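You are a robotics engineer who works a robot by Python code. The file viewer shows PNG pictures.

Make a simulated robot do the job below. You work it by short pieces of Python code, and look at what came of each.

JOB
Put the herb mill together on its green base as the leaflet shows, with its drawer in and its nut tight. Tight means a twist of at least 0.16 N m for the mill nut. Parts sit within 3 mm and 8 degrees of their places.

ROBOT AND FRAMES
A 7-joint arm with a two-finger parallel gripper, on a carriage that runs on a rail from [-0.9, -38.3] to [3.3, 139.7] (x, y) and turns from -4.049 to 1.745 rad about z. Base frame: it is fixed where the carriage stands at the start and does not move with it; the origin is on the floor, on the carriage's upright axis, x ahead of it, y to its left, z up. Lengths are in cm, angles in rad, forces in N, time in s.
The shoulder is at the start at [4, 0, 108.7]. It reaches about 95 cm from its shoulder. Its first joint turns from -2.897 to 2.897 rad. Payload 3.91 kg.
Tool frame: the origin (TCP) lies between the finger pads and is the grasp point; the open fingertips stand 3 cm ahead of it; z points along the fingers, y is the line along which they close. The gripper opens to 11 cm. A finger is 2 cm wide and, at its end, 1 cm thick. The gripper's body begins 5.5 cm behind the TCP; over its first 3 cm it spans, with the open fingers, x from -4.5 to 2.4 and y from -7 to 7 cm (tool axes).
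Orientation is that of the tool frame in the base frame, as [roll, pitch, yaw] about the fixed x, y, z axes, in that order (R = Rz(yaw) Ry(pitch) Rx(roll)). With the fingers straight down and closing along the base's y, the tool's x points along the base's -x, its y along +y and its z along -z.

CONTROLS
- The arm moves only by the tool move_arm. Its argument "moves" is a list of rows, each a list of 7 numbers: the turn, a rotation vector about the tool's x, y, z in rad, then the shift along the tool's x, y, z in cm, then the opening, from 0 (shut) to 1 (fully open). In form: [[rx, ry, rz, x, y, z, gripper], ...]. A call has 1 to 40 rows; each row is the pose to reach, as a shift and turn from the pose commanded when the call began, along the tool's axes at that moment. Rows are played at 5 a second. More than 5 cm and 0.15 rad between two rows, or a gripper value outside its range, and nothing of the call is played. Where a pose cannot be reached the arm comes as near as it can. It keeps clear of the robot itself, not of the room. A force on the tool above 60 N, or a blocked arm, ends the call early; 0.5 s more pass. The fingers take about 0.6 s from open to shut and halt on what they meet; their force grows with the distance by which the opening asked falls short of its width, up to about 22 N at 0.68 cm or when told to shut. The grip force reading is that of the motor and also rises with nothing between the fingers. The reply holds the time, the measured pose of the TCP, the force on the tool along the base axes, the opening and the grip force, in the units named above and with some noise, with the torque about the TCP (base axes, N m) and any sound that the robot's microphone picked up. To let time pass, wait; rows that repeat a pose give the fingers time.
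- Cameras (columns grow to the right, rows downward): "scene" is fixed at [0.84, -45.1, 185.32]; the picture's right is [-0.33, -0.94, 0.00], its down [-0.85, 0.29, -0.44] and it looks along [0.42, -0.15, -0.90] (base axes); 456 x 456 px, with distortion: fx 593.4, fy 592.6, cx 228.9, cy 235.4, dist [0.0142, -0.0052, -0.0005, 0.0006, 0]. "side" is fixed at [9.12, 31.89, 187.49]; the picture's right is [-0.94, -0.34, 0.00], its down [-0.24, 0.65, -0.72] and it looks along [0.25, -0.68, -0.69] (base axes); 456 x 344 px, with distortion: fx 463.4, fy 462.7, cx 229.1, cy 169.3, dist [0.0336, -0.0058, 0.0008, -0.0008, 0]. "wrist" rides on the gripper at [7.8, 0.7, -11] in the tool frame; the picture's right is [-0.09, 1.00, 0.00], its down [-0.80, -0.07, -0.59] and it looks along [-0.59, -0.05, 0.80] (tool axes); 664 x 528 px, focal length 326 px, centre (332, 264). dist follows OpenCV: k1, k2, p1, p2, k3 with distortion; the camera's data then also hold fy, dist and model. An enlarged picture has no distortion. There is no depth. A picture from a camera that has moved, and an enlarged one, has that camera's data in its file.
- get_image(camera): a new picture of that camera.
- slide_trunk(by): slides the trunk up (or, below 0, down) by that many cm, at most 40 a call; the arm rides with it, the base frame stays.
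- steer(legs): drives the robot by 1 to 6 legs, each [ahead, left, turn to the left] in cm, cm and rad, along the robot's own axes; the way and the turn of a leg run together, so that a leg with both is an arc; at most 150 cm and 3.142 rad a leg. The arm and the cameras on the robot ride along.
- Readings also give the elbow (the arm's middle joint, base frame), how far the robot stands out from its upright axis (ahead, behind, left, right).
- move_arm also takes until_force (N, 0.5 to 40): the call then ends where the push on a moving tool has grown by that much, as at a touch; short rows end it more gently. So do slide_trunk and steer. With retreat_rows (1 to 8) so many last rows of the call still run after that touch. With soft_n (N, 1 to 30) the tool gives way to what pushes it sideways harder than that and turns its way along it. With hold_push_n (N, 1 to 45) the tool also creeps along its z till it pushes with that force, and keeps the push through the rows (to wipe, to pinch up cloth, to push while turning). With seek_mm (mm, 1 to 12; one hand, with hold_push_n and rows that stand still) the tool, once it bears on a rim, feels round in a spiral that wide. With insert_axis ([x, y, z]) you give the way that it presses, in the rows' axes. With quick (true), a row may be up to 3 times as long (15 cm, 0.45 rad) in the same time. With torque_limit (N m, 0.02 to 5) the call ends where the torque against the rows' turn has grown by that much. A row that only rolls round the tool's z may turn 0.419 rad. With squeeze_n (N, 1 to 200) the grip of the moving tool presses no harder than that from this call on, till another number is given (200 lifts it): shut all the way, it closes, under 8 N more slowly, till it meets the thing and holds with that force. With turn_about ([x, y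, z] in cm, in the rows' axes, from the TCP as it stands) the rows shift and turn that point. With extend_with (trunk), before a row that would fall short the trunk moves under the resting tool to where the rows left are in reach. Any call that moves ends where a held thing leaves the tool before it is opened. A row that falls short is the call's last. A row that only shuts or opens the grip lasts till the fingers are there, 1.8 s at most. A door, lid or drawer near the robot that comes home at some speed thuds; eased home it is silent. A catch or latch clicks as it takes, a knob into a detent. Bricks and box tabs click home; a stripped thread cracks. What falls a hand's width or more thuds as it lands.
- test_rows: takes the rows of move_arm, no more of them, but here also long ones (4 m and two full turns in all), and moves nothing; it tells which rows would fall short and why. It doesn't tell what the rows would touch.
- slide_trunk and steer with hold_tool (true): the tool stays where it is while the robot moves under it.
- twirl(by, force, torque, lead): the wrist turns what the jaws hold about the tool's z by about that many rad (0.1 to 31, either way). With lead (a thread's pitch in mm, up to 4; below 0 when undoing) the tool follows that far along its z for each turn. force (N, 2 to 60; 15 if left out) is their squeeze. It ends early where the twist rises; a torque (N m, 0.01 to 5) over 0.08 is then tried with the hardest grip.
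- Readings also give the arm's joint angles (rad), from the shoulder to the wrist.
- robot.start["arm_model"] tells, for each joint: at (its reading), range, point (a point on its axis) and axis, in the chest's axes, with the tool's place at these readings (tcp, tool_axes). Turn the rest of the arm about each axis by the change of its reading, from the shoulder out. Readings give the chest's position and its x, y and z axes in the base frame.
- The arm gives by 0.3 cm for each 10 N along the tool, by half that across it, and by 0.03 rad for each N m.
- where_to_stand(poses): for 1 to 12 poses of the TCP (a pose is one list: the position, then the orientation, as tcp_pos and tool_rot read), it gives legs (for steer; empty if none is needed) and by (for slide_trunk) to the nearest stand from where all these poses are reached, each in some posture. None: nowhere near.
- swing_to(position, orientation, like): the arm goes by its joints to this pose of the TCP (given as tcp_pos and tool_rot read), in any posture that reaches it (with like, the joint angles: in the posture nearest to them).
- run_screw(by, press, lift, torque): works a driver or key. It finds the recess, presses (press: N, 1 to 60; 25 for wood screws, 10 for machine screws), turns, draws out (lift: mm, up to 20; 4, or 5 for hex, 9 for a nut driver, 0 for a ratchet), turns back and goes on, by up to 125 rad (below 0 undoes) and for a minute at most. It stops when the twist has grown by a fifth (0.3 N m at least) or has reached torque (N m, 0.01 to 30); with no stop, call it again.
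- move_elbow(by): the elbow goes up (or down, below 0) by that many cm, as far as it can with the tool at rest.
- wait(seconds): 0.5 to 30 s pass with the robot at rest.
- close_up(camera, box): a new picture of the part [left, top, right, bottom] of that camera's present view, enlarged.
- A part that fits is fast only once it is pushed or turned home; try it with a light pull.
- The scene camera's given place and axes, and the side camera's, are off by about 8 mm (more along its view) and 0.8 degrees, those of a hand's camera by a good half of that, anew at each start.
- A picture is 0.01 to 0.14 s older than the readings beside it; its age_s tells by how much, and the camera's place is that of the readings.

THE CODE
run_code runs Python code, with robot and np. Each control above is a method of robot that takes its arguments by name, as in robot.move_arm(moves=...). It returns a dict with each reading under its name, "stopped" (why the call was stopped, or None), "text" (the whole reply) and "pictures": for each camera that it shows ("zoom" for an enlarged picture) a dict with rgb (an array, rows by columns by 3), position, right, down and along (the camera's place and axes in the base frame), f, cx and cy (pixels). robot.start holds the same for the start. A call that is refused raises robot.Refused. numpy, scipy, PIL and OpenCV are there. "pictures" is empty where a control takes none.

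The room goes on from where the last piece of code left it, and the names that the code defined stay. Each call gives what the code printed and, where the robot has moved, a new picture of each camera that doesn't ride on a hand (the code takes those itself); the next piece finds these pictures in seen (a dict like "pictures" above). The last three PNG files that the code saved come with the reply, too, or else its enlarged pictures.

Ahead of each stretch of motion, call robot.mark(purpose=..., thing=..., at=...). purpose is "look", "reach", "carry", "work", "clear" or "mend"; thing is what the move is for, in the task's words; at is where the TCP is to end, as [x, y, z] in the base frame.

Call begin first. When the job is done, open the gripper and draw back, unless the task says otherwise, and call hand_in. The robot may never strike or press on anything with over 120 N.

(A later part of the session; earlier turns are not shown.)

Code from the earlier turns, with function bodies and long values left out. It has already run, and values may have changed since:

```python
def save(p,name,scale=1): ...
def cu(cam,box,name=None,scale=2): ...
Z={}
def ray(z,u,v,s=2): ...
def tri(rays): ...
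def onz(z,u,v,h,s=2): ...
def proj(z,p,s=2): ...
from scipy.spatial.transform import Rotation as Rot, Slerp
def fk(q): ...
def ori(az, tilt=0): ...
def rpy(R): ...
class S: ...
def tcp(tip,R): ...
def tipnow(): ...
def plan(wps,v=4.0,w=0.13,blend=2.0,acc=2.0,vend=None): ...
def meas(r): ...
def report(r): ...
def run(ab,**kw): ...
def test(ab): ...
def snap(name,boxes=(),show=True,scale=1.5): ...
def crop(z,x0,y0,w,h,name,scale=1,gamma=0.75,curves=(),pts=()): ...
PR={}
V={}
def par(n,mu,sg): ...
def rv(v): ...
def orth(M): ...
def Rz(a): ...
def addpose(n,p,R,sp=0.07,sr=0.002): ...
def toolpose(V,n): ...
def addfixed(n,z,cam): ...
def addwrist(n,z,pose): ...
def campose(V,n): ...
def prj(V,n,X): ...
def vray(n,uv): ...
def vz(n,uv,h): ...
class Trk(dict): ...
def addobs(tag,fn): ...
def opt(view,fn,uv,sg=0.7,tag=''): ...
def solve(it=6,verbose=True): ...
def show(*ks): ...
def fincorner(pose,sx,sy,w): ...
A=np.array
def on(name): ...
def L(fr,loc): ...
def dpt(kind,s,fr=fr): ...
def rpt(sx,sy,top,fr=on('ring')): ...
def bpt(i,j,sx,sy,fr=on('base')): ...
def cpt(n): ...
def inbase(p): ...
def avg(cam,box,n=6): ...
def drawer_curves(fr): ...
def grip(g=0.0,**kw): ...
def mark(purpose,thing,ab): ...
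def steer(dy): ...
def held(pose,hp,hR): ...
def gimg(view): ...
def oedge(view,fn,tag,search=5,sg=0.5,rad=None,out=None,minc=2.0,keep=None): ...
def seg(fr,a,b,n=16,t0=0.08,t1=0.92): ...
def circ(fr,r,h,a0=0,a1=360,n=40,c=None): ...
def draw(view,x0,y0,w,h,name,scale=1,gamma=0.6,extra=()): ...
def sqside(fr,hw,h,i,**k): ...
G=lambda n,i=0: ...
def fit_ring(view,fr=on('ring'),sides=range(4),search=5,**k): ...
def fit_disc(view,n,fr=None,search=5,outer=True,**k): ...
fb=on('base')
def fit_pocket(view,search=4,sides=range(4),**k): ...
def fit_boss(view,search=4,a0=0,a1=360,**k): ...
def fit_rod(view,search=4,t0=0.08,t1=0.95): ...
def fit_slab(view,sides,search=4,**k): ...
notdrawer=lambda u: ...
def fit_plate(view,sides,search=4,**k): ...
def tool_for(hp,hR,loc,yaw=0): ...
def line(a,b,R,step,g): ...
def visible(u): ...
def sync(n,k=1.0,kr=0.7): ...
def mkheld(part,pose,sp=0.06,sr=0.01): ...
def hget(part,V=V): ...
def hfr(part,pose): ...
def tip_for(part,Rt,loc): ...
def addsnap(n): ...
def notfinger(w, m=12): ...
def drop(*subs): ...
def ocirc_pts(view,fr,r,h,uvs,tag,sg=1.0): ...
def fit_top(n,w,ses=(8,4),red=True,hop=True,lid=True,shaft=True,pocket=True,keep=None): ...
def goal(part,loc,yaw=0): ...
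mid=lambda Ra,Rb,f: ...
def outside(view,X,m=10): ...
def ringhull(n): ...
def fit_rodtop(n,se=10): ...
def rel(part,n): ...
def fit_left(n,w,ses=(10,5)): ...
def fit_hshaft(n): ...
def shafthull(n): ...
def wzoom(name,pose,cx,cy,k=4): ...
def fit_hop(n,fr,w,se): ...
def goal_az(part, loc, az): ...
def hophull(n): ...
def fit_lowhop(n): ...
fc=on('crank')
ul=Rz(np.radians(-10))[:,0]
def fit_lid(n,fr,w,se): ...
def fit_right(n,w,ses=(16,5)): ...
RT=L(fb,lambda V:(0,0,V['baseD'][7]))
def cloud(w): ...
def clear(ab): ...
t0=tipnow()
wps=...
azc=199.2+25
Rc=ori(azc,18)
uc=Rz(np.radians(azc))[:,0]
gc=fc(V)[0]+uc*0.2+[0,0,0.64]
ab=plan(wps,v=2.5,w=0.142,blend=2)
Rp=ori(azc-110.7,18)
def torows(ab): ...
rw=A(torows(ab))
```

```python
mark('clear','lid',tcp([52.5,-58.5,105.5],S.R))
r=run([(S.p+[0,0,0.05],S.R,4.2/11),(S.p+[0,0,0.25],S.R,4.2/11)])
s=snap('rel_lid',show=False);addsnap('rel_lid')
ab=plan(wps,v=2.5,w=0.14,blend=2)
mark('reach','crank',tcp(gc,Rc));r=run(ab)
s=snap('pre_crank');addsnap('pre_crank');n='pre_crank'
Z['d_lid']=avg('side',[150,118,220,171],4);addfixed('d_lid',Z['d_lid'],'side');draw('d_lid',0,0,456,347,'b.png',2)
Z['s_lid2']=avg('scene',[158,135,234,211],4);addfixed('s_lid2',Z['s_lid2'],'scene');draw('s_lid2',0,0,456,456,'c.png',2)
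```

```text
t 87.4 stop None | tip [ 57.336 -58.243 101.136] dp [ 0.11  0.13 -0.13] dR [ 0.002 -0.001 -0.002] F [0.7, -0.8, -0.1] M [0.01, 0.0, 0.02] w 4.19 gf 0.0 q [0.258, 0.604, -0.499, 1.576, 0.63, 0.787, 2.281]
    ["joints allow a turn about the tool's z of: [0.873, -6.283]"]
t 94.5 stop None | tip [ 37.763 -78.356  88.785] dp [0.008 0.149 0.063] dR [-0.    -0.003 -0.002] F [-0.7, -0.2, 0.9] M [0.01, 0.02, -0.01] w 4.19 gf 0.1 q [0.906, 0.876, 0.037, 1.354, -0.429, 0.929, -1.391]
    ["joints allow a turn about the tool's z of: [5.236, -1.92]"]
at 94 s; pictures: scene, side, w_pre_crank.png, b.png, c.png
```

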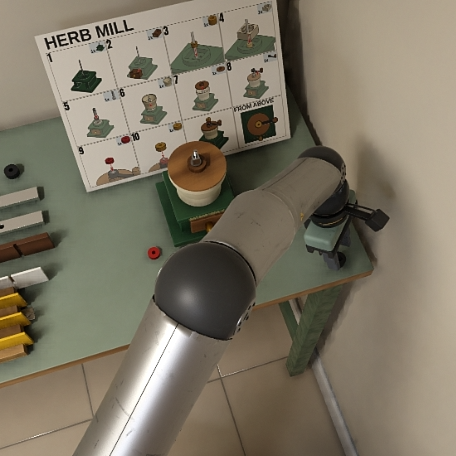

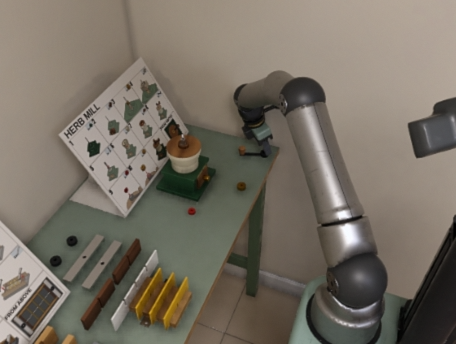

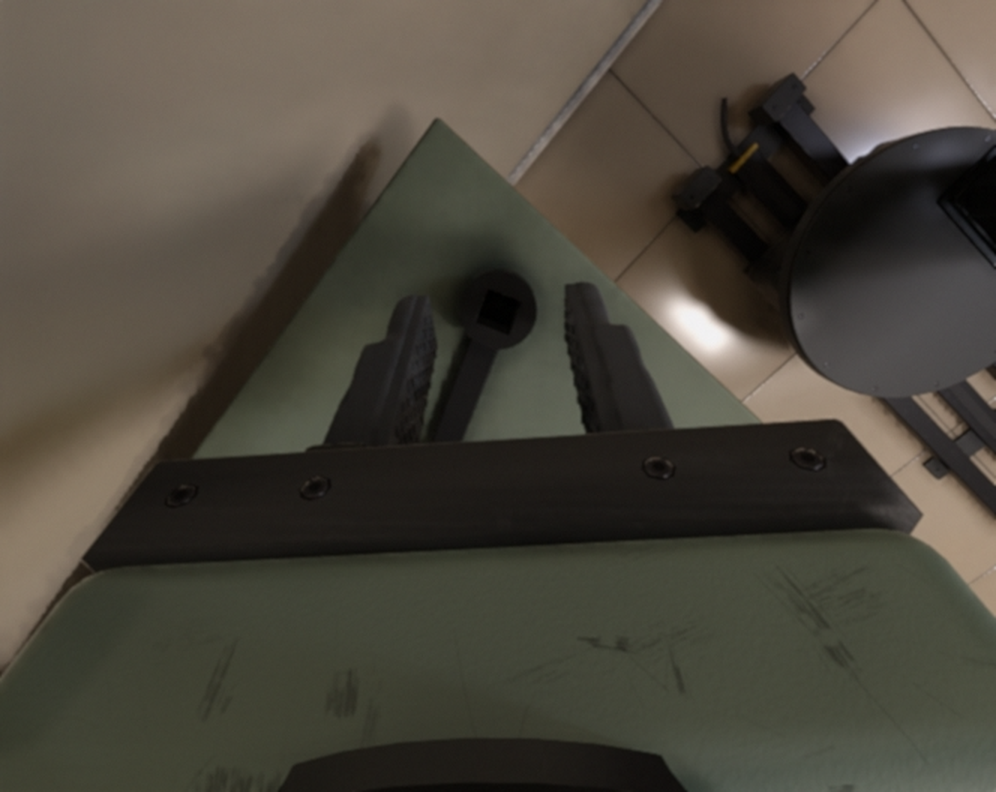

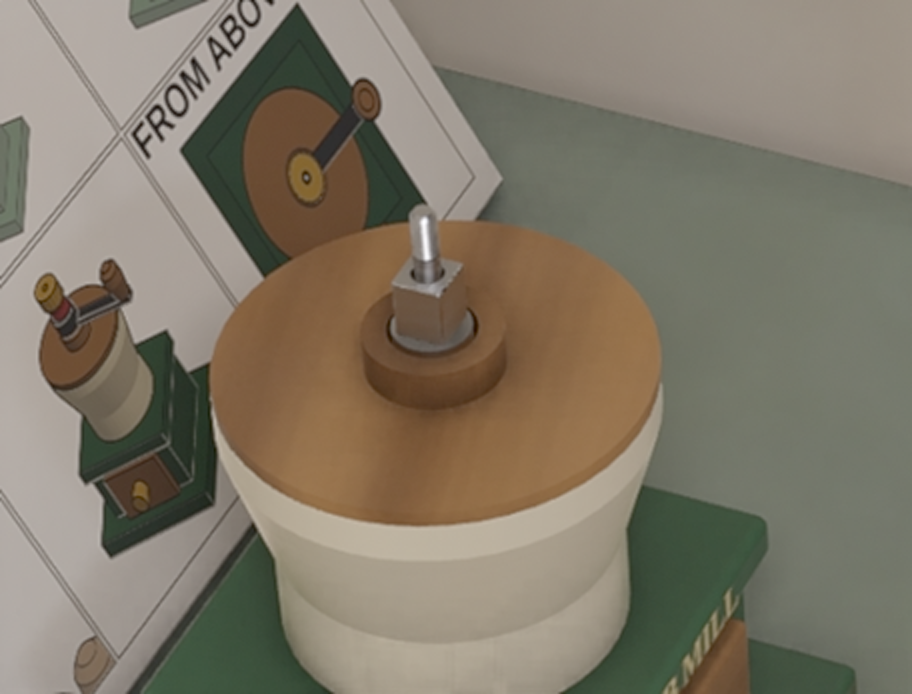

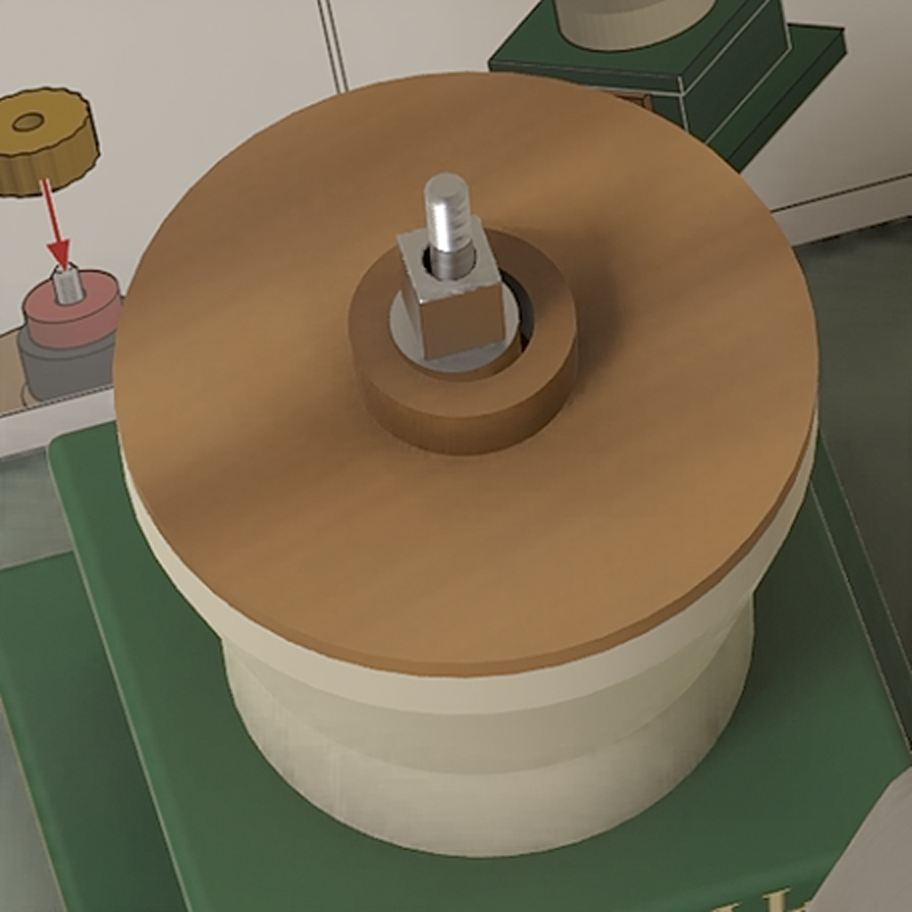

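```python
def placed(part,loc,sp=0.3,sr=0.05):
    par('p_'+part,list(loc)+[0,0,0],A([sp]*3+[sr]*3))
    def fr(V): o,Rb=fb(V);d=V['p_'+part];return o+Rb@d[:3],Rb@rv(d[3:])
    return fr
pl=placed('lid',(0.05,-0.1,13.75));ps=placed('shaft',(0,0,8.4),0.1);PR['p_shaft'][1][3:5]=0.004;PR['p_shaft'][1][:2]=0.04
for se in(5,3):
    oedge('s_lid2',circ(pl,G('lidR',2),G('lidH2'),-100,70),'rim',se);oedge('d_lid',circ(pl,G('lidR',2),G('lidH2'),-150,20),'rim',se)
    oedge('s_lid2',circ(pl,G('lidR'),G('lidH'),90,260),'hub',3);oedge('d_lid',circ(pl,G('lidR'),G('lidH'),30,200),'hub',3)
    oedge('s_lid2',circ(pl,G('lidR'),G('lidH2'),110,240),'hubb',3);oedge('d_lid',circ(pl,G('lidR'),G('lidH2'),50,180),'hubb',3)
    solve(3,False)
sqc=lambda a,fr=ps:L(fr,lambda V:(a[0]*V['shaftR'][0],a[1]*V['shaftR'][0],V['shaftH'][0]))
for vw,uv,a in [('s_lid2',A((397,235))/2,(1,1)),('s_lid2',A((479,215))/2,(1,-1)),('s_lid2',A((501,281))/2,(-1,-1)),('s_lid2',A((418,304))/2,(-1,1)),
  ('d_lid',A((392,283))/2,(1,1)),('d_lid',A((440,297))/2,(-1,1)),('d_lid',A((464,264))/2,(-1,-1)),
  ('over_lid',A((361,261))/2.4+(1130,700),(1,1)),('over_lid',A((621,423))/2.4+(1130,700),(-1,-1)),('over_lid',A((411,473))/2.4+(1130,700),(-1,1)),
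  ('low_hop',A((338,315))/2+(1100,660),(1,1)),('low_hop',A((559,298))/2+(1100,660),(1,-1)),('low_hop',A((575,521))/2+(1100,660),(-1,-1)),('low_hop',A((355,537))/2+(1100,660),(-1,1))]: opt(vw,sqc(a),uv,1.0,'psq')
opt('s_lid2',RT,A((446,183))/2,0.8,'rodtop');opt('d_lid',RT,A((422,211))/2,0.8,'rodtop');drop(':rodtip')
solve(4);show('p_lid','p_shaft','baseD','tz')
zc=wzoom('pc_z',n,1310,900);draw('pc_z',0,0,664,528,'a.png',1.5,0.45,extra=[circ(fc,G('crankR'),G('crankH'))(V)]+[sqside(fc,G('crankR',1),G('crankH'),i,t0=0,t1=1)(V) for i in range(4)])
draw('rel_lid',1130,700,400,360,'b.png',2.4,extra=[sqside(ps,G('shaftR'),G('shaftH'),i,t0=0,t1=1)(V) for i in range(4)])
```

```text
big: [('d_g1:fin', [-0.8, -2.6]), ('over_shaft:shaftsq1', 0.91), ('over_lid:lidi', 0.89)]
p_lid [ 0.056 -0.066 13.678 -0.001  0.001 -0.   ] +- [0.015 0.011 0.028 0.003 0.003 0.05 ]
p_shaft [-0.006  0.031  8.418 -0.002 -0.    -0.002] +- [0.027 0.027 0.025 0.003 0.003 0.005]
baseD [ 7.     1.5    5.5    7.1    2.285  8.578  7.418 19.057] +- [1.    1.    1.    1.    0.003 0.023 0.026 0.039]
tz [85.788] +- [0.025]
at 94 s; pictures: a.png, b.png
```

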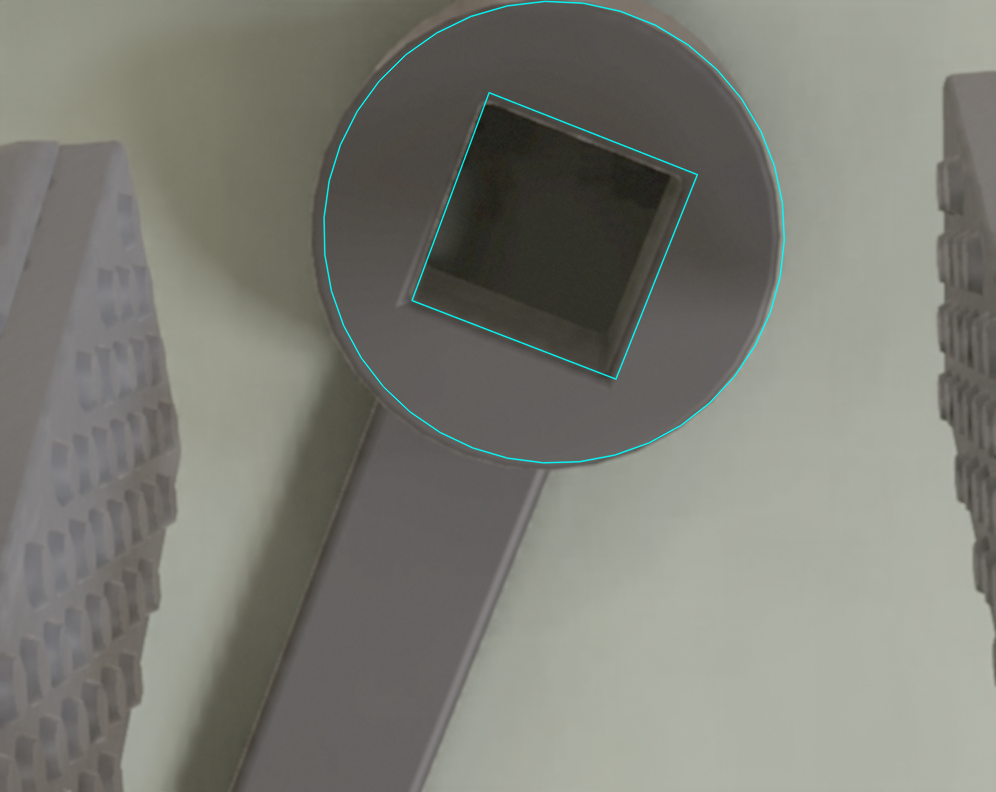

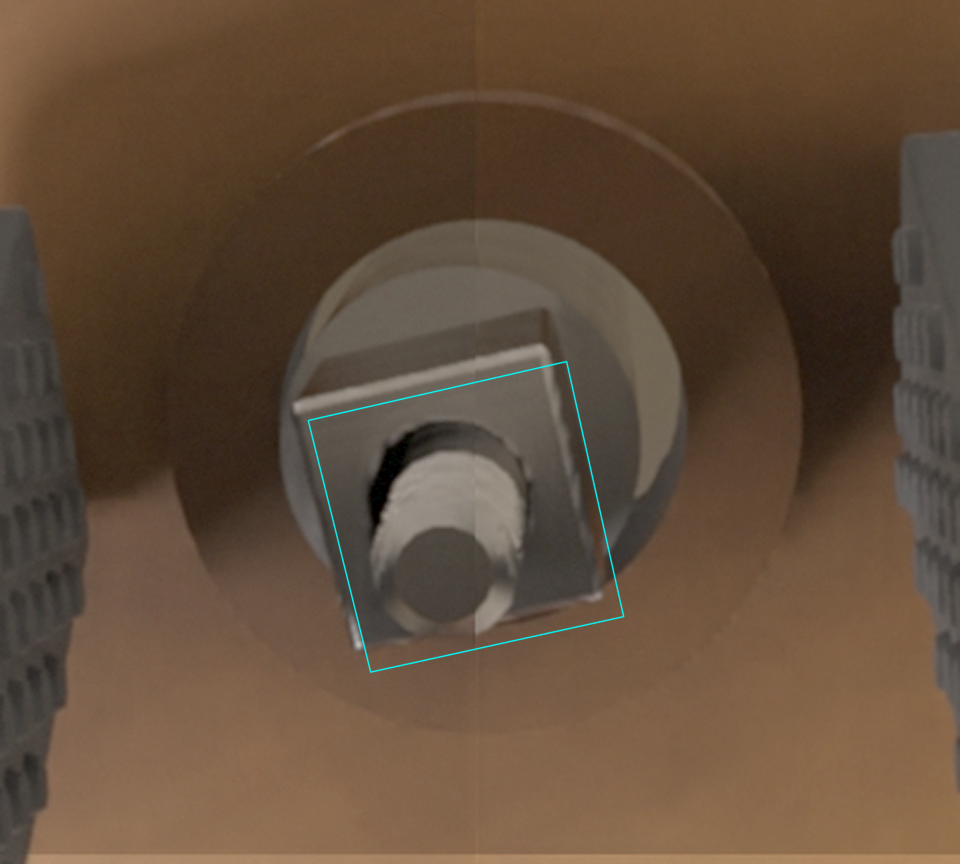

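```python
def fit_crank(vw,fr,se,kf=None,t1=0.55):
    oedge(vw,circ(fr,G('crankR'),G('crankH'),30,110,n=20),'chubL',se,sg=1,keep=kf);oedge(vw,circ(fr,G('crankR'),G('crankH'),-80,-30,n=20),'chubR',se,sg=1,keep=kf)
    oedge(vw,circ(fr,G('crankR'),lambda V:0.05,160,240,n=20),'chubF',se,sg=1.5,keep=kf)
    for sg_ in(1,-1): oedge(vw,seg(fr,lambda V,s=sg_:(1.6,s*V['crankR'][3],V['crankR'][4]),lambda V,s=sg_:(7,s*V['crankR'][3],V['crankR'][4]),20,0.02,t1),'carm%d'%sg_,se,sg=1,keep=kf)
    for i in(1,2): oedge(vw,sqside(fr,lambda V:V['crankR'][1]-0.02,G('crankH'),i,t0=.15,t1=.85),'csq%d'%i,se,sg=1.5,minc=1)
csq=lambda a,fr=fc:L(fr,lambda V:(a[0]*V['crankR'][1],a[1]*V['crankR'][1],V['crankH'][0]))
for uv,a in [((484,94),(-1,-1)),((689,176),(-1,1)),((611,384),(1,1)),((400,304),(1,-1))]: opt('pc_z',csq(a),A(uv)/1.5,1.5,'cc')
solve(3,False);kf=notfinger(4.2,8)
for se in(5,4): fit_crank(n,fc,se,kf);solve(3,False)
show('crank','crankR','crankH','pose_'+n)
sync(n,1.0,0.5)
gc=fc(V)[0]+uc*0.2+[0,0,0.64]
ab=plan([(gc,Rc,3.8/11)],v=0.8,blend=1.5);r=run(ab,until_force=5)
s=snap('at_crank',show=False);addsnap('at_crank');n='at_crank';kf=notfinger(3.8,8)
for se in(14,5): fit_crank(n,fc,se,kf);solve(3,False)
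p,R=toolpose(V,n);e=Rz(np.radians(azc)).T@(p+3*R[:,2]-fc(V)[0]);print('tip in crank frame',e,Rot.from_matrix(R@Rc.T).as_rotvec())
draw(n,1000,650,640,540,'a.png',1.5,0.45)
```

```text
crank [ 37.904 -78.374   0.326] +- [0.034 0.034 0.003]
crankR [1.381 0.656 7.4   0.561 0.5  ] +- [0.008 0.004 0.2   0.008 0.187]
crankH [1.404] +- [0.038]
pose_pre_crank [-0.023  0.016 -0.054 -0.    -0.    -0.   ] +- [0.04  0.038 0.066 0.002 0.002 0.002]
sync pre_crank [ 0.086  0.125 -0.028] [ 0.    -0.003 -0.001]
t 95.9 stop None | tip [ 37.843 -78.463  86.411] dp [ 0.084  0.067 -0.024] dR [-0.007 -0.    -0.005] F [-0.8, -0.1, 0.2] M [0.01, 0.02, 0.02] w 3.89 gf 0.0 q [0.899, 0.913, 0.024, 1.358, -0.442, 0.888, -1.368]
    ["joints allow a turn about the tool's z of: [5.236, -1.92]"]
tip in crank frame [0.217 0.002 0.616] [-0.007  0.    -0.004]
at 96 s; pictures: scene, side, a.png
```

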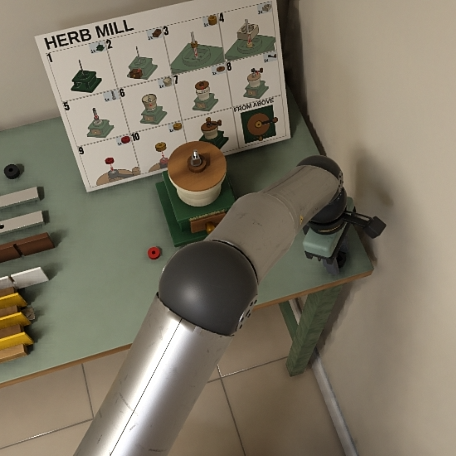

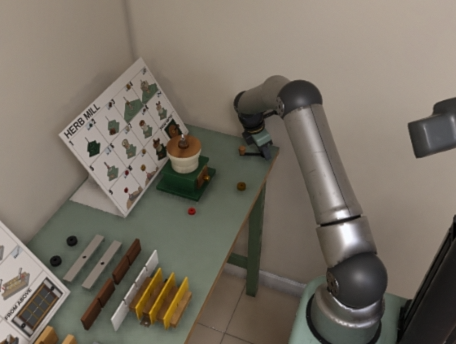

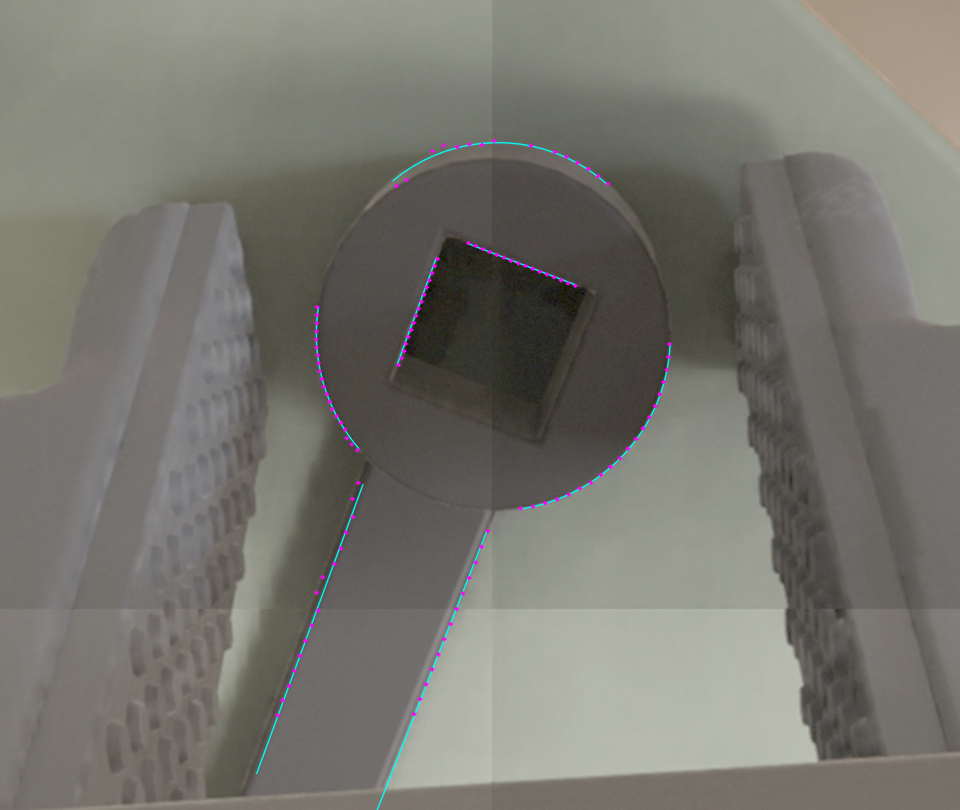

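```python
r=grip();assert 2.4<r['grip_width']<2.95
mkheld('crank','at_crank',sr=0.03);sync('at_crank',0.5,0.5)
s=snap('hold_crank',show=False);addsnap('hold_crank')
tg,Rg=goal('crank',(0,0,19.6),-np.pi/2);t0=tipnow();azg=np.degrees(np.arctan2(Rg[1,0],Rg[0,0]));print(azg)
ab=plan([(t0+[0,0.3,3],S.R,0),([42,-71,99],ori(185,18),0),([50,-62.5,107.6],ori(140,18),0),(tg+[0,0,1.7],Rg,0),(tg,Rg,0)],v=2.8,w=0.125,blend=2)
clear(ab);test(ab)
Q=np.array([inbase(p+R@hget('crank')[0]) for p,R,g in ab]);K=np.array([inbase(p+R@(hget('crank')[0]+hget('crank')[1]@[7.4,0,0])) for p,R,g in ab]);print(np.c_[Q,K])
draw('hold_crank',1000,650,640,540,'a.png',1.5,0.45)
```

```text
t 96.5 stop None | tip [ 37.843 -78.463  86.411] dp [ 0.084  0.067 -0.024] dR [-0.007 -0.    -0.005] F [-1.1, 0.3, 0.4] M [0.03, -0.01, 0.02] w 2.65 gf 22.0 q [0.899, 0.915, 0.024, 1.356, -0.442, 0.888, -1.368]
    ['mean force: [0.07, 0.18, 0.15]', "joints allow a turn about the tool's z of: [5.236, -1.92]"]
sync at_crank [-0.001 -0.011 -0.023] [-0.007  0.    -0.004]
113.79171959855445
[ 37.8 -78.5  87.1] az -136 w 0.0 wall 2.9 mill 11.5
[ 37.9 -78.   89. ] az -138 w 0.0 wall 3.3 mill 11.7
[ 38.5 -77.   91.1] az -143 w 0.0 wall 3.9 mill 11.1
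[ 39.3 -75.7  92.8] az -150 w 0.0 wall 4.7 mill 10.3
[ 40.  -74.3  94.6] az -157 w 0.0 wall 5.6 mill 9.5
[ 40.8 -73.   96.4] az -164 w 0.0 wall 6.6 mill 9.0
[ 41.6 -71.7  98.1] az -171 w 0.0 wall 7.7 mill 9.1
[ 42.7 -70.3  99.7] az -179 w 0.0 wall 9.0 mill 8.5
[ 43.9 -69.  101. ] az 174 w 0.0 wall 9.8 mill 8.3
[ 45.2 -67.6 102.4] az 167 w 0.0 wall 10.5 mill 7.3
[ 46.5 -66.2 103.8] az 160 w 0.0 wall 11.3 mill 7.2
[ 47.8 -64.9 105.2] az 153 w 0.0 wall 11.7 mill 6.5
[ 49.  -63.5 106.5] az 145 w 0.0 wall 12.2 mill 6.4
[ 50.6 -62.2 107.4] az 138 w 0.0 wall 12.7 mill 5.8
[ 52.3 -60.9 107.6] az 131 w 0.0 wall 13.3 mill 4.0
[ 54.2 -59.7 107.7] az 124 w 0.0 wall 13.8 mill 2.6
[ 55.9 -58.6 107.4] az 117 w 0.0 wall 14.4 mill 2.0
[ 56.7 -58.  106.6] az 114 w 0.0 wall 14.8 mill 1.2
[ 56.8 -58.  106. ] az 114 w 0.0 wall 14.8 mill 0.6
19 every row is in reach
[[-18.472 -20.567   0.695 -11.527 -18.014   0.704]
 [-18.309 -20.127   2.602 -11.297 -17.763   2.612]
 [-17.764 -19.101   4.65  -10.568 -17.374   4.662]
 [-17.003 -17.782   6.407  -9.648 -16.965   6.422]
 [-16.244 -16.464   8.164  -8.845 -16.57    8.18 ]
 [-15.473 -15.122   9.955  -8.148 -16.167   9.973]
 [-14.69  -13.804  11.687  -7.552 -15.755  11.706]
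 [-13.694 -12.469  13.25   -6.855 -15.294  13.269]
 [-12.484 -11.116  14.643  -6.051 -14.772  14.662]
 [-11.222  -9.733  16.039  -5.306 -14.178  16.058]
 [ -9.988  -8.377  17.408  -4.672 -13.525  17.427]
 [ -8.758  -7.02   18.777  -4.125 -12.79   18.796]
 [ -7.522  -5.663  20.127  -3.645 -11.965  20.146]
 [ -6.05   -4.312  21.015  -3.005 -11.057  21.03 ]
 [ -4.321  -3.035  21.23   -2.141 -10.106  21.24 ]
 [ -2.514  -1.768  21.259  -1.232  -9.057  21.264]
 [ -0.875  -0.616  21.027  -0.427  -8.003  21.029]
 [ -0.063  -0.044  20.174  -0.03   -7.444  20.174]
 [  0.      0.     19.6    -0.     -7.4    19.6  ]]
at 96 s; pictures: scene, side, a.png
```

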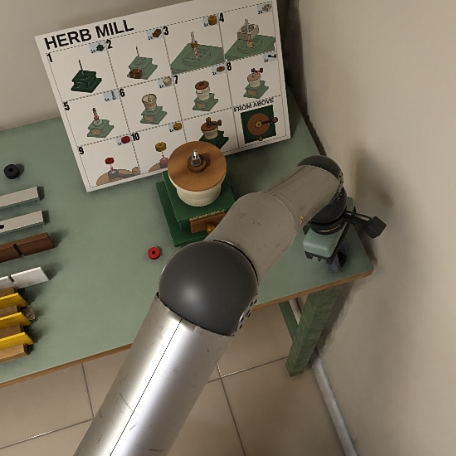

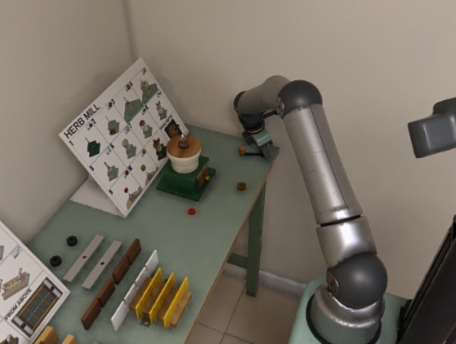

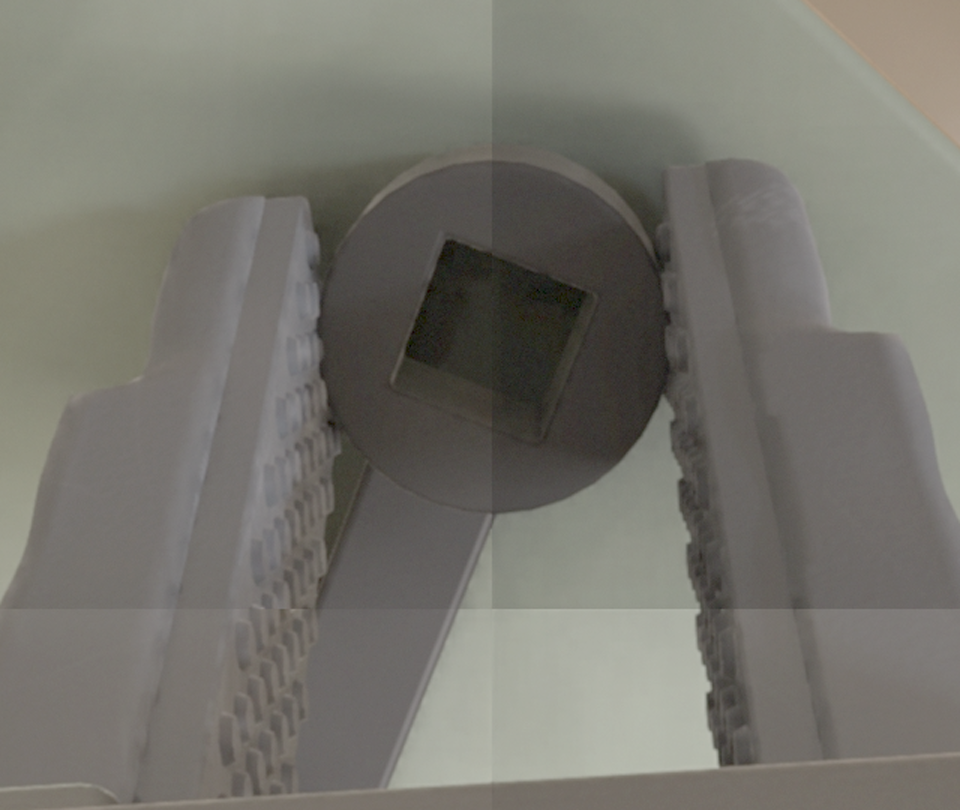

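```python
mark('carry','crank',tcp(tg-[0,0,3.7],Rg));r=run(ab)
s=snap('over_crank');addsnap('over_crank');n='over_crank';fr=hfr('crank',n);kf=notfinger(2.7,6)
def crank_curves(fr): return [circ(fr,G('crankR'),G('crankH'))(V),L(fr,lambda V:[(1.3,.6,.5),(8,.6,.5),(8,-.6,.5),(1.3,-.6,.5)])(V),circ(fr,lambda V:1.1,lambda V:3.1,c=lambda V:(7.4,0,0))(V)]
for se in(8,4): fit_crank(n,fr,se,kf);solve(3,False)
rel('crank',n);show('h_crank')
draw(n,900,500,850,700,'a.png',1.15,0.5,extra=[circ(fb,G('rodF'),G('baseD',7))(V),circ(pl,G('lidR',2),G('lidH2'))(V)])
Z['d_oc']=avg('side',[155,110,225,163],3);addfixed('d_oc',Z['d_oc'],'side');draw('d_oc',0,0,456,347,'b.png',2,extra=crank_curves(fr))
Z['s_oc']=avg('scene',[165,100,265,200],3);addfixed('s_oc',Z['s_oc'],'scene');draw('s_oc',0,0,456,456,'c.png',2,extra=crank_curves(fr))
```

```text
t 100.5 stop None | tip [ 56.663 -58.009 105.795] dp [-0.107 -0.036 -0.216] dR [0.002 0.004 0.003] F [0.4, -0.1, -0.3] M [0.01, 0.0, 0.01] w 2.65 gf 22.1 q [0.56, 0.934, -0.14, 0.75, 0.262, 1.749, 0.503]
    ["joints allow a turn about the tool's z of: [2.618, -3.84]"]
crank [-0.07  -0.061 19.427] [-0.013 -0.    -1.57 ]
h_crank [ 0.021 -0.002  0.021 -0.005 -0.011 -0.002] +- [0.021 0.019 0.028 0.014 0.011 0.006]
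at 101 s; pictures: scene, side, a.png, b.png, c.png
```

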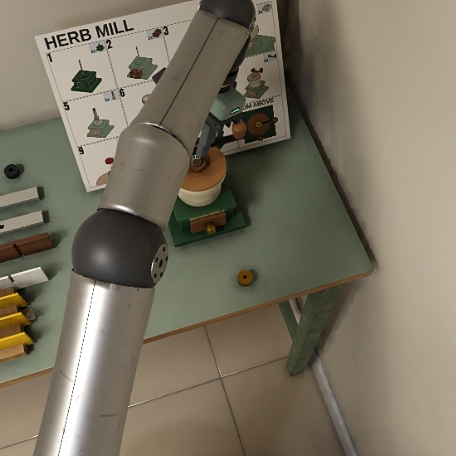

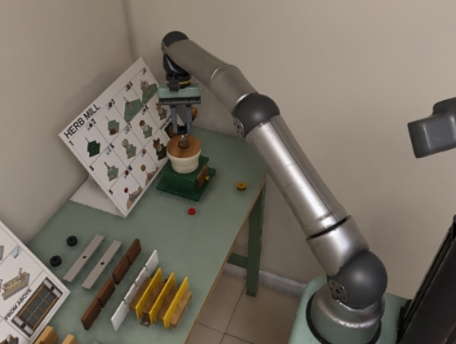

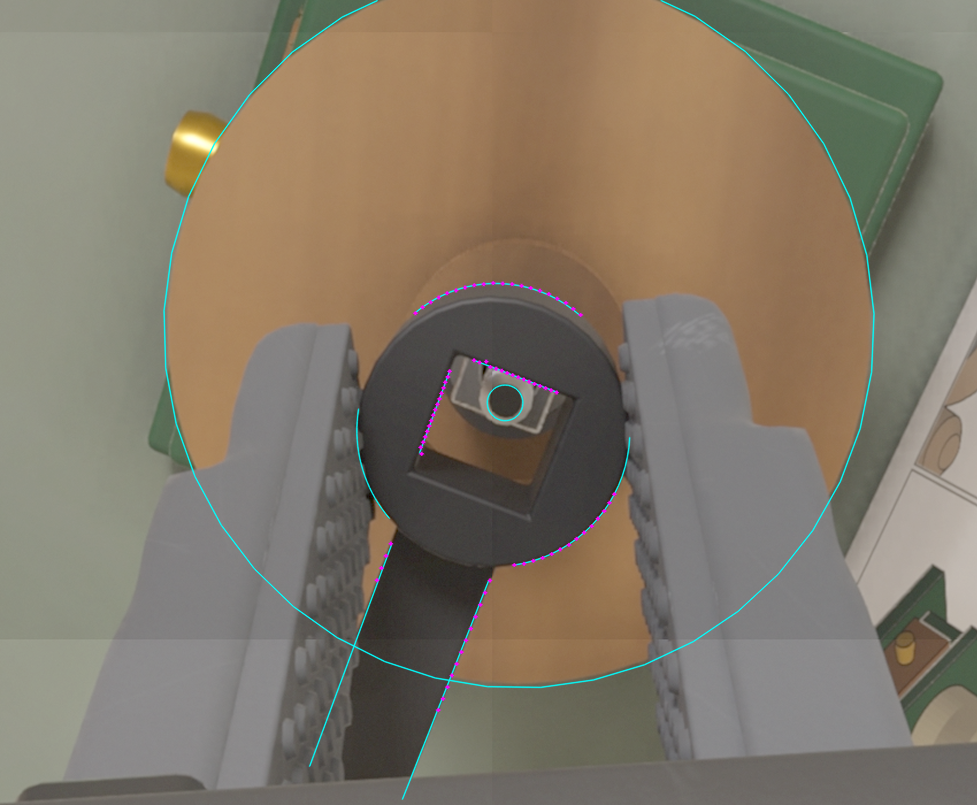

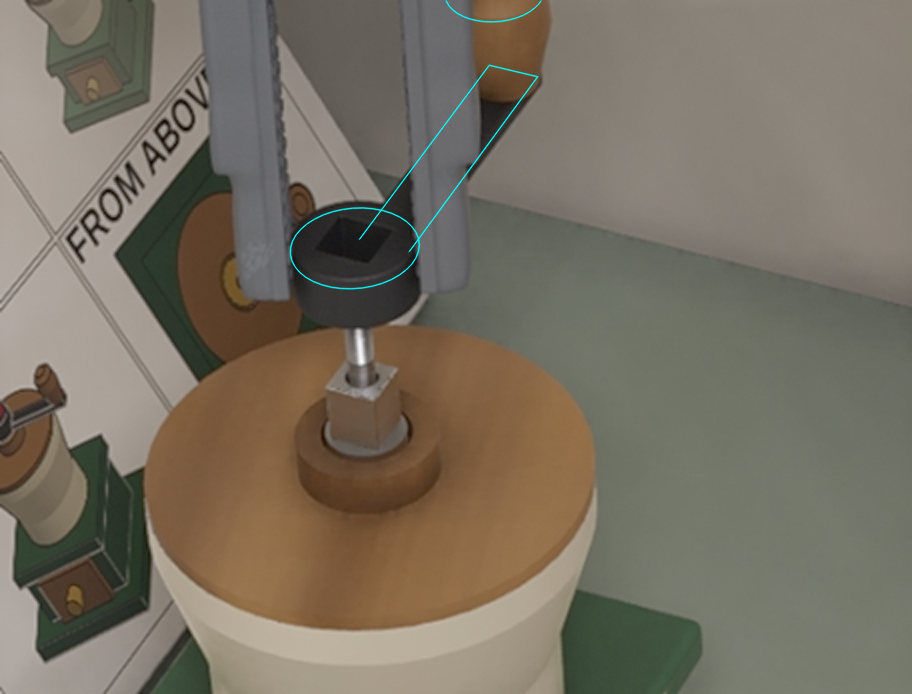

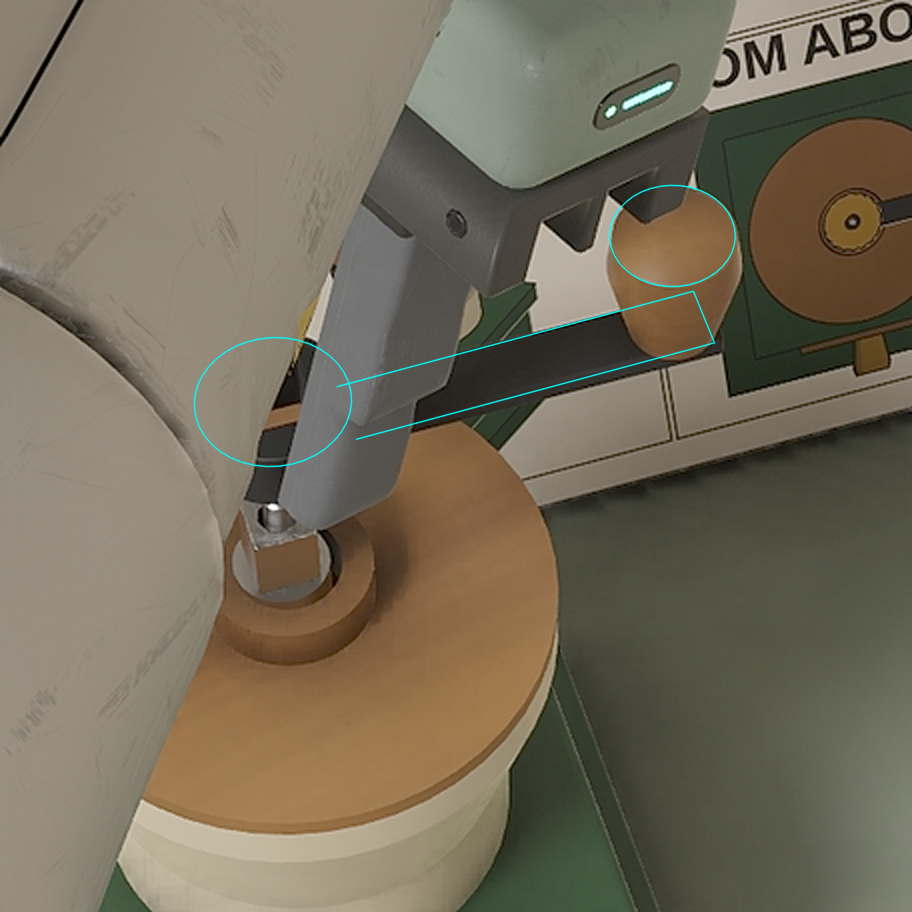

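```python
def fit_mill(n,w,ses=(8,4),extra=None):
    kf0=notfinger(w,10);kf=kf0 if extra is None else (lambda u:kf0(u)&extra(u))
    for se in ses:
        kl=outside(n,circ(pl,G('lidR',2),G('lidH2'))(V),14)
        oedge(n,circ(pl,G('lidR',2),G('lidH2'),n=80),'plrim',se,keep=kf,sg=1)
        fit_plate(n,[(0,1),(1,1),(2,1),(3,1)],min(se,5),keep=lambda u:kl(u)&kf(u))
        solve(3,False)
def notarm(n): return outside(n,L(hfr('crank',n),lambda V:[(1,.6,.5),(8,.6,.5),(8,-.6,.5),(1,-.6,.5)])(V),12)
fit_mill(n,2.7,extra=notarm(n));fit_rodtop(n,4);fit_disc(n,'red',search=6)
for uv,a in [((315,249),(-1,1)),((366,262),(-1,-1)),((391,229),(1,-1)),((341,217),(1,1))]: opt('d_oc',csq(a,fr),A(uv)/2,0.8,'cc')
solve(3);rel('crank',n);show('h_crank','pose_'+n,'p_shaft')
sq=inbase(L(ps,lambda V:(0,0,V['shaftH'][0]))(V));print('square top',sq)
sync(n,1.0,0.0);Rv=toolpose(V,n)[1]
ta=tip_for('crank',Rv,(sq[0],sq[1],17.65))
ab=line(tipnow(),ta,S.R,0.4,0);r=run(ab,until_force=4)
s=snap('low_crank',show=False);addsnap('low_crank');n='low_crank';fr=hfr('crank',n);kf=notfinger(2.7,6)
fit_crank(n,fr,4,kf);fit_mill(n,2.7,(14,6,4),extra=notarm(n));fit_disc(n,'red',search=6);fit_rodtop(n,6);solve(3)
rel('crank',n)
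z=wzoom('lc_z',n,1330,880)
draw('lc_z',120,60,420,400,'a.png',2.3,0.5,extra=[circ(fb,G('rodF'),G('baseD',7))(V)]+[sqside(ps,G('shaftR'),G('shaftH'),i,t0=0,t1=1)(V) for i in range(4)]+[sqside(fr,lambda V:0.635,lambda V:0,i,t0=0,t1=1)(V) for i in range(4)])
Z['d_lc']=avg('side',[155,115,212,158],3);addfixed('d_lc',Z['d_lc'],'side');draw('d_lc',0,0,456,347,'b.png',2,extra=crank_curves(fr)[:1])
```

```text
big: [('d_g1:fin', [-0.8, -2.6]), ('over_shaft:shaftsq1', 0.9), ('over_lid:lidi', 0.87)]
crank [-0.071 -0.041 19.631] [-0.012  0.003 -1.572]
h_crank [ 0.012 -0.003  0.033 -0.006 -0.008 -0.002] +- [0.019 0.017 0.026 0.012 0.01  0.005]
pose_over_crank [-0.002  0.008  0.185  0.001  0.    -0.002] +- [0.027 0.026 0.033 0.001 0.001 0.001]
p_shaft [-0.006  0.031  8.415 -0.003 -0.    -0.002] +- [0.027 0.027 0.025 0.003 0.003 0.005]
square top [-0.007  0.053 17.272]
sync over_crank [-0.066 -0.029 -0.02 ] [0.003 0.003 0.001]
t 101.9 stop None | tip [ 56.712 -57.816 104.066] dp [-0.058  0.09   0.055] dR [0.003 0.004 0.003] F [0.0, -0.7, 0.2] M [0.06, -0.02, 0.01] w 2.65 gf 21.8 q [0.555, 0.935, -0.14, 0.801, 0.26, 1.7, 0.492]
    ["joints allow a turn about the tool's z of: [2.618, -3.84]"]
big: [('d_g1:fin', [-0.8, -2.8]), ('over_shaft:shaftsq1', 0.89), ('over_lid:lidi', 0.86), ('at_crank:carm-1', 0.88), ('low_crank:csq1', 0.95)]
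crank [-0.027  0.077 17.711] [-0.013 -0.    -1.571]
at 102 s; pictures: scene, side, a.png, b.png
```

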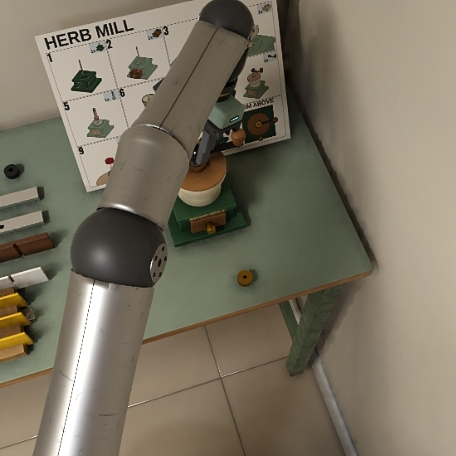

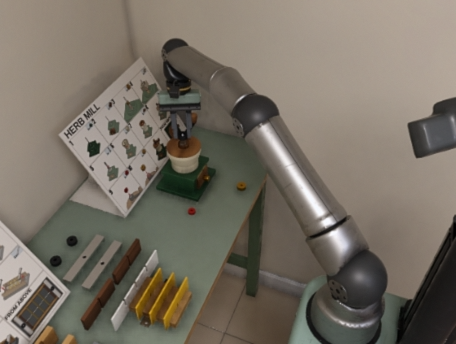

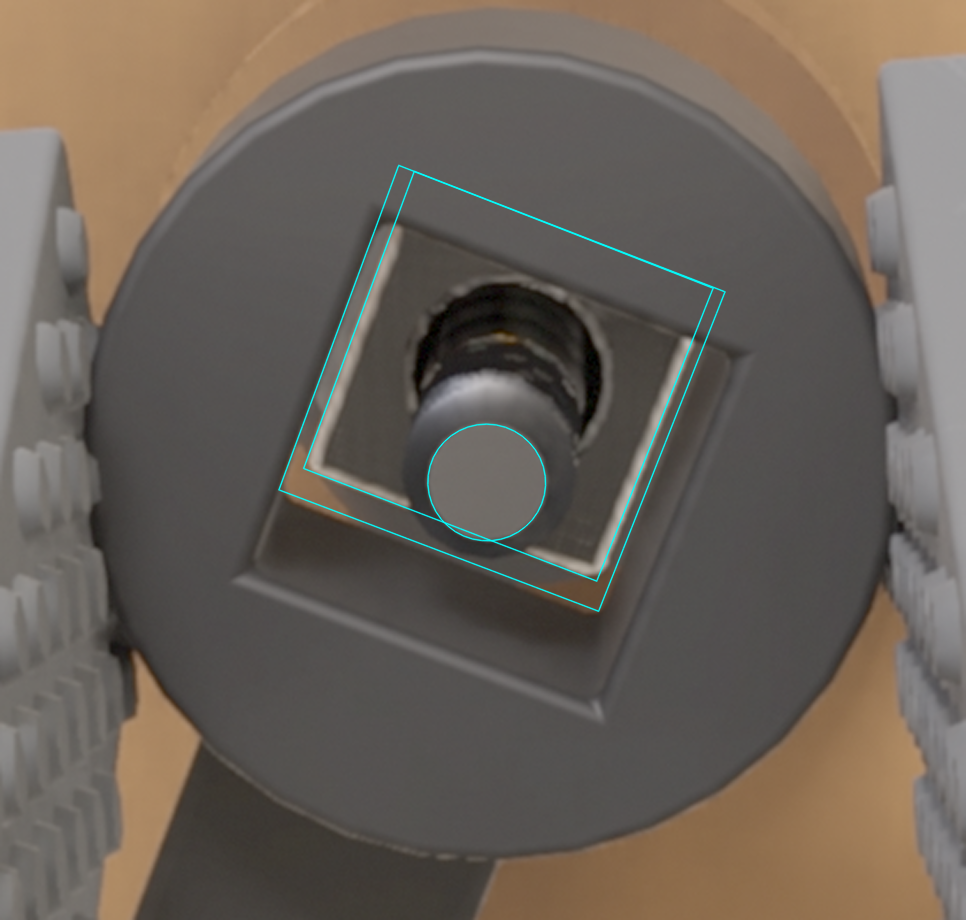

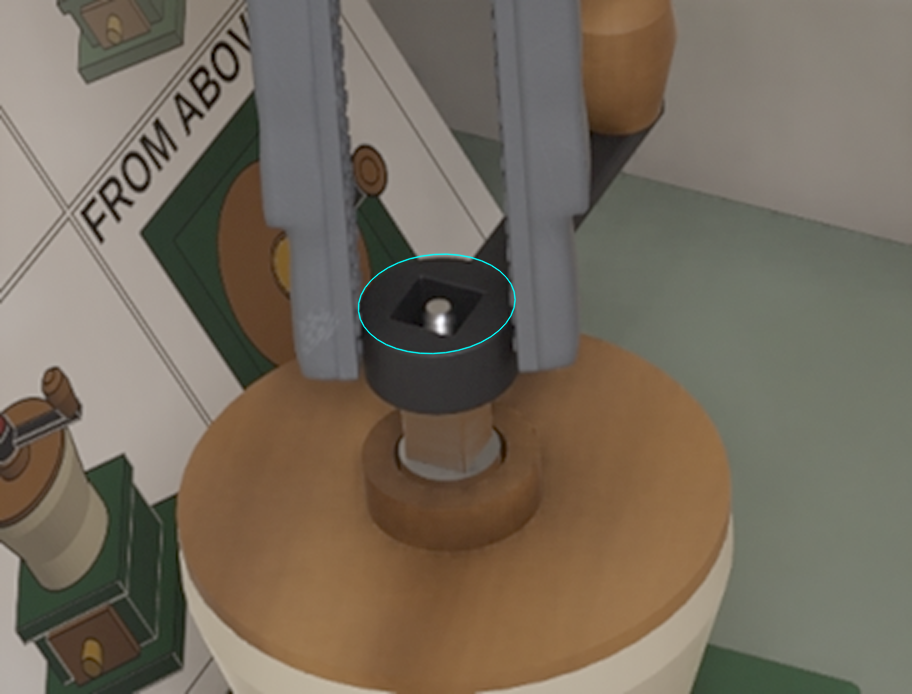

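```python
sync(n,1.0,0.0);Rv=toolpose(V,n)[1]
ta=tip_for('crank',Rv,(0,0.04,17.5));tb=tip_for('crank',Rv,(0,0.02,15.6))
ab=line(tipnow(),ta,S.R,0.3,0)+line(ta,tb,S.R,0.24,0);r=run(ab,until_force=4)
s=snap('set_crank',show=False);addsnap('set_crank');n='set_crank';fr=hfr('crank',n)
fit_mill(n,2.7,(14,6,4),extra=notarm(n));fit_rodtop(n,8);solve(3);rel('crank',n)
z=wzoom('sc_z',n,1330,880)
draw('sc_z',120,60,420,400,'a.png',2.3,0.5,extra=crank_curves(fr)[:1])
Z['d_sc']=avg('side',[155,115,212,158],3);addfixed('d_sc',Z['d_sc'],'side');draw('d_sc',0,0,456,347,'b.png',2)
```

```text
sync low_crank [-0.027  0.034  0.054] [0.003 0.003 0.003]
t 104.4 stop stopped in row 9: the force on the tool changed by as much as was asked; the commanded pose now lies on the row's line, as far along as the tool got | tip [ 56.644 -57.842 102.194] dp [0. 0. 0.] dR [0.002 0.003 0.004] F [0.2, -0.3, -0.4] M [-0.01, -0.02, 0.0] w 2.65 gf 22.3 q [0.553, 0.942, -0.14, 0.838, 0.26, 1.655, 0.483]
    ["joints allow a turn about the tool's z of: [2.793, -3.84]", "stopped in row 9: the force on the tool changed by as much as was asked; the commanded pose now lies on the row's line, as far along as the tool got"]
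big: [('d_g1:fin', [-0.9, -2.8]), ('over_shaft:shaftsq1', 0.89), ('over_lid:lidi', 0.87), ('at_crank:carm-1', 0.88), ('low_crank:csq1', 0.95), ('set_crank:rodflat', 1.55)]
crank [-0.027  0.059 15.818] [-0.014 -0.002 -1.571]
at 104 s; pictures: scene, side, a.png, b.png
```

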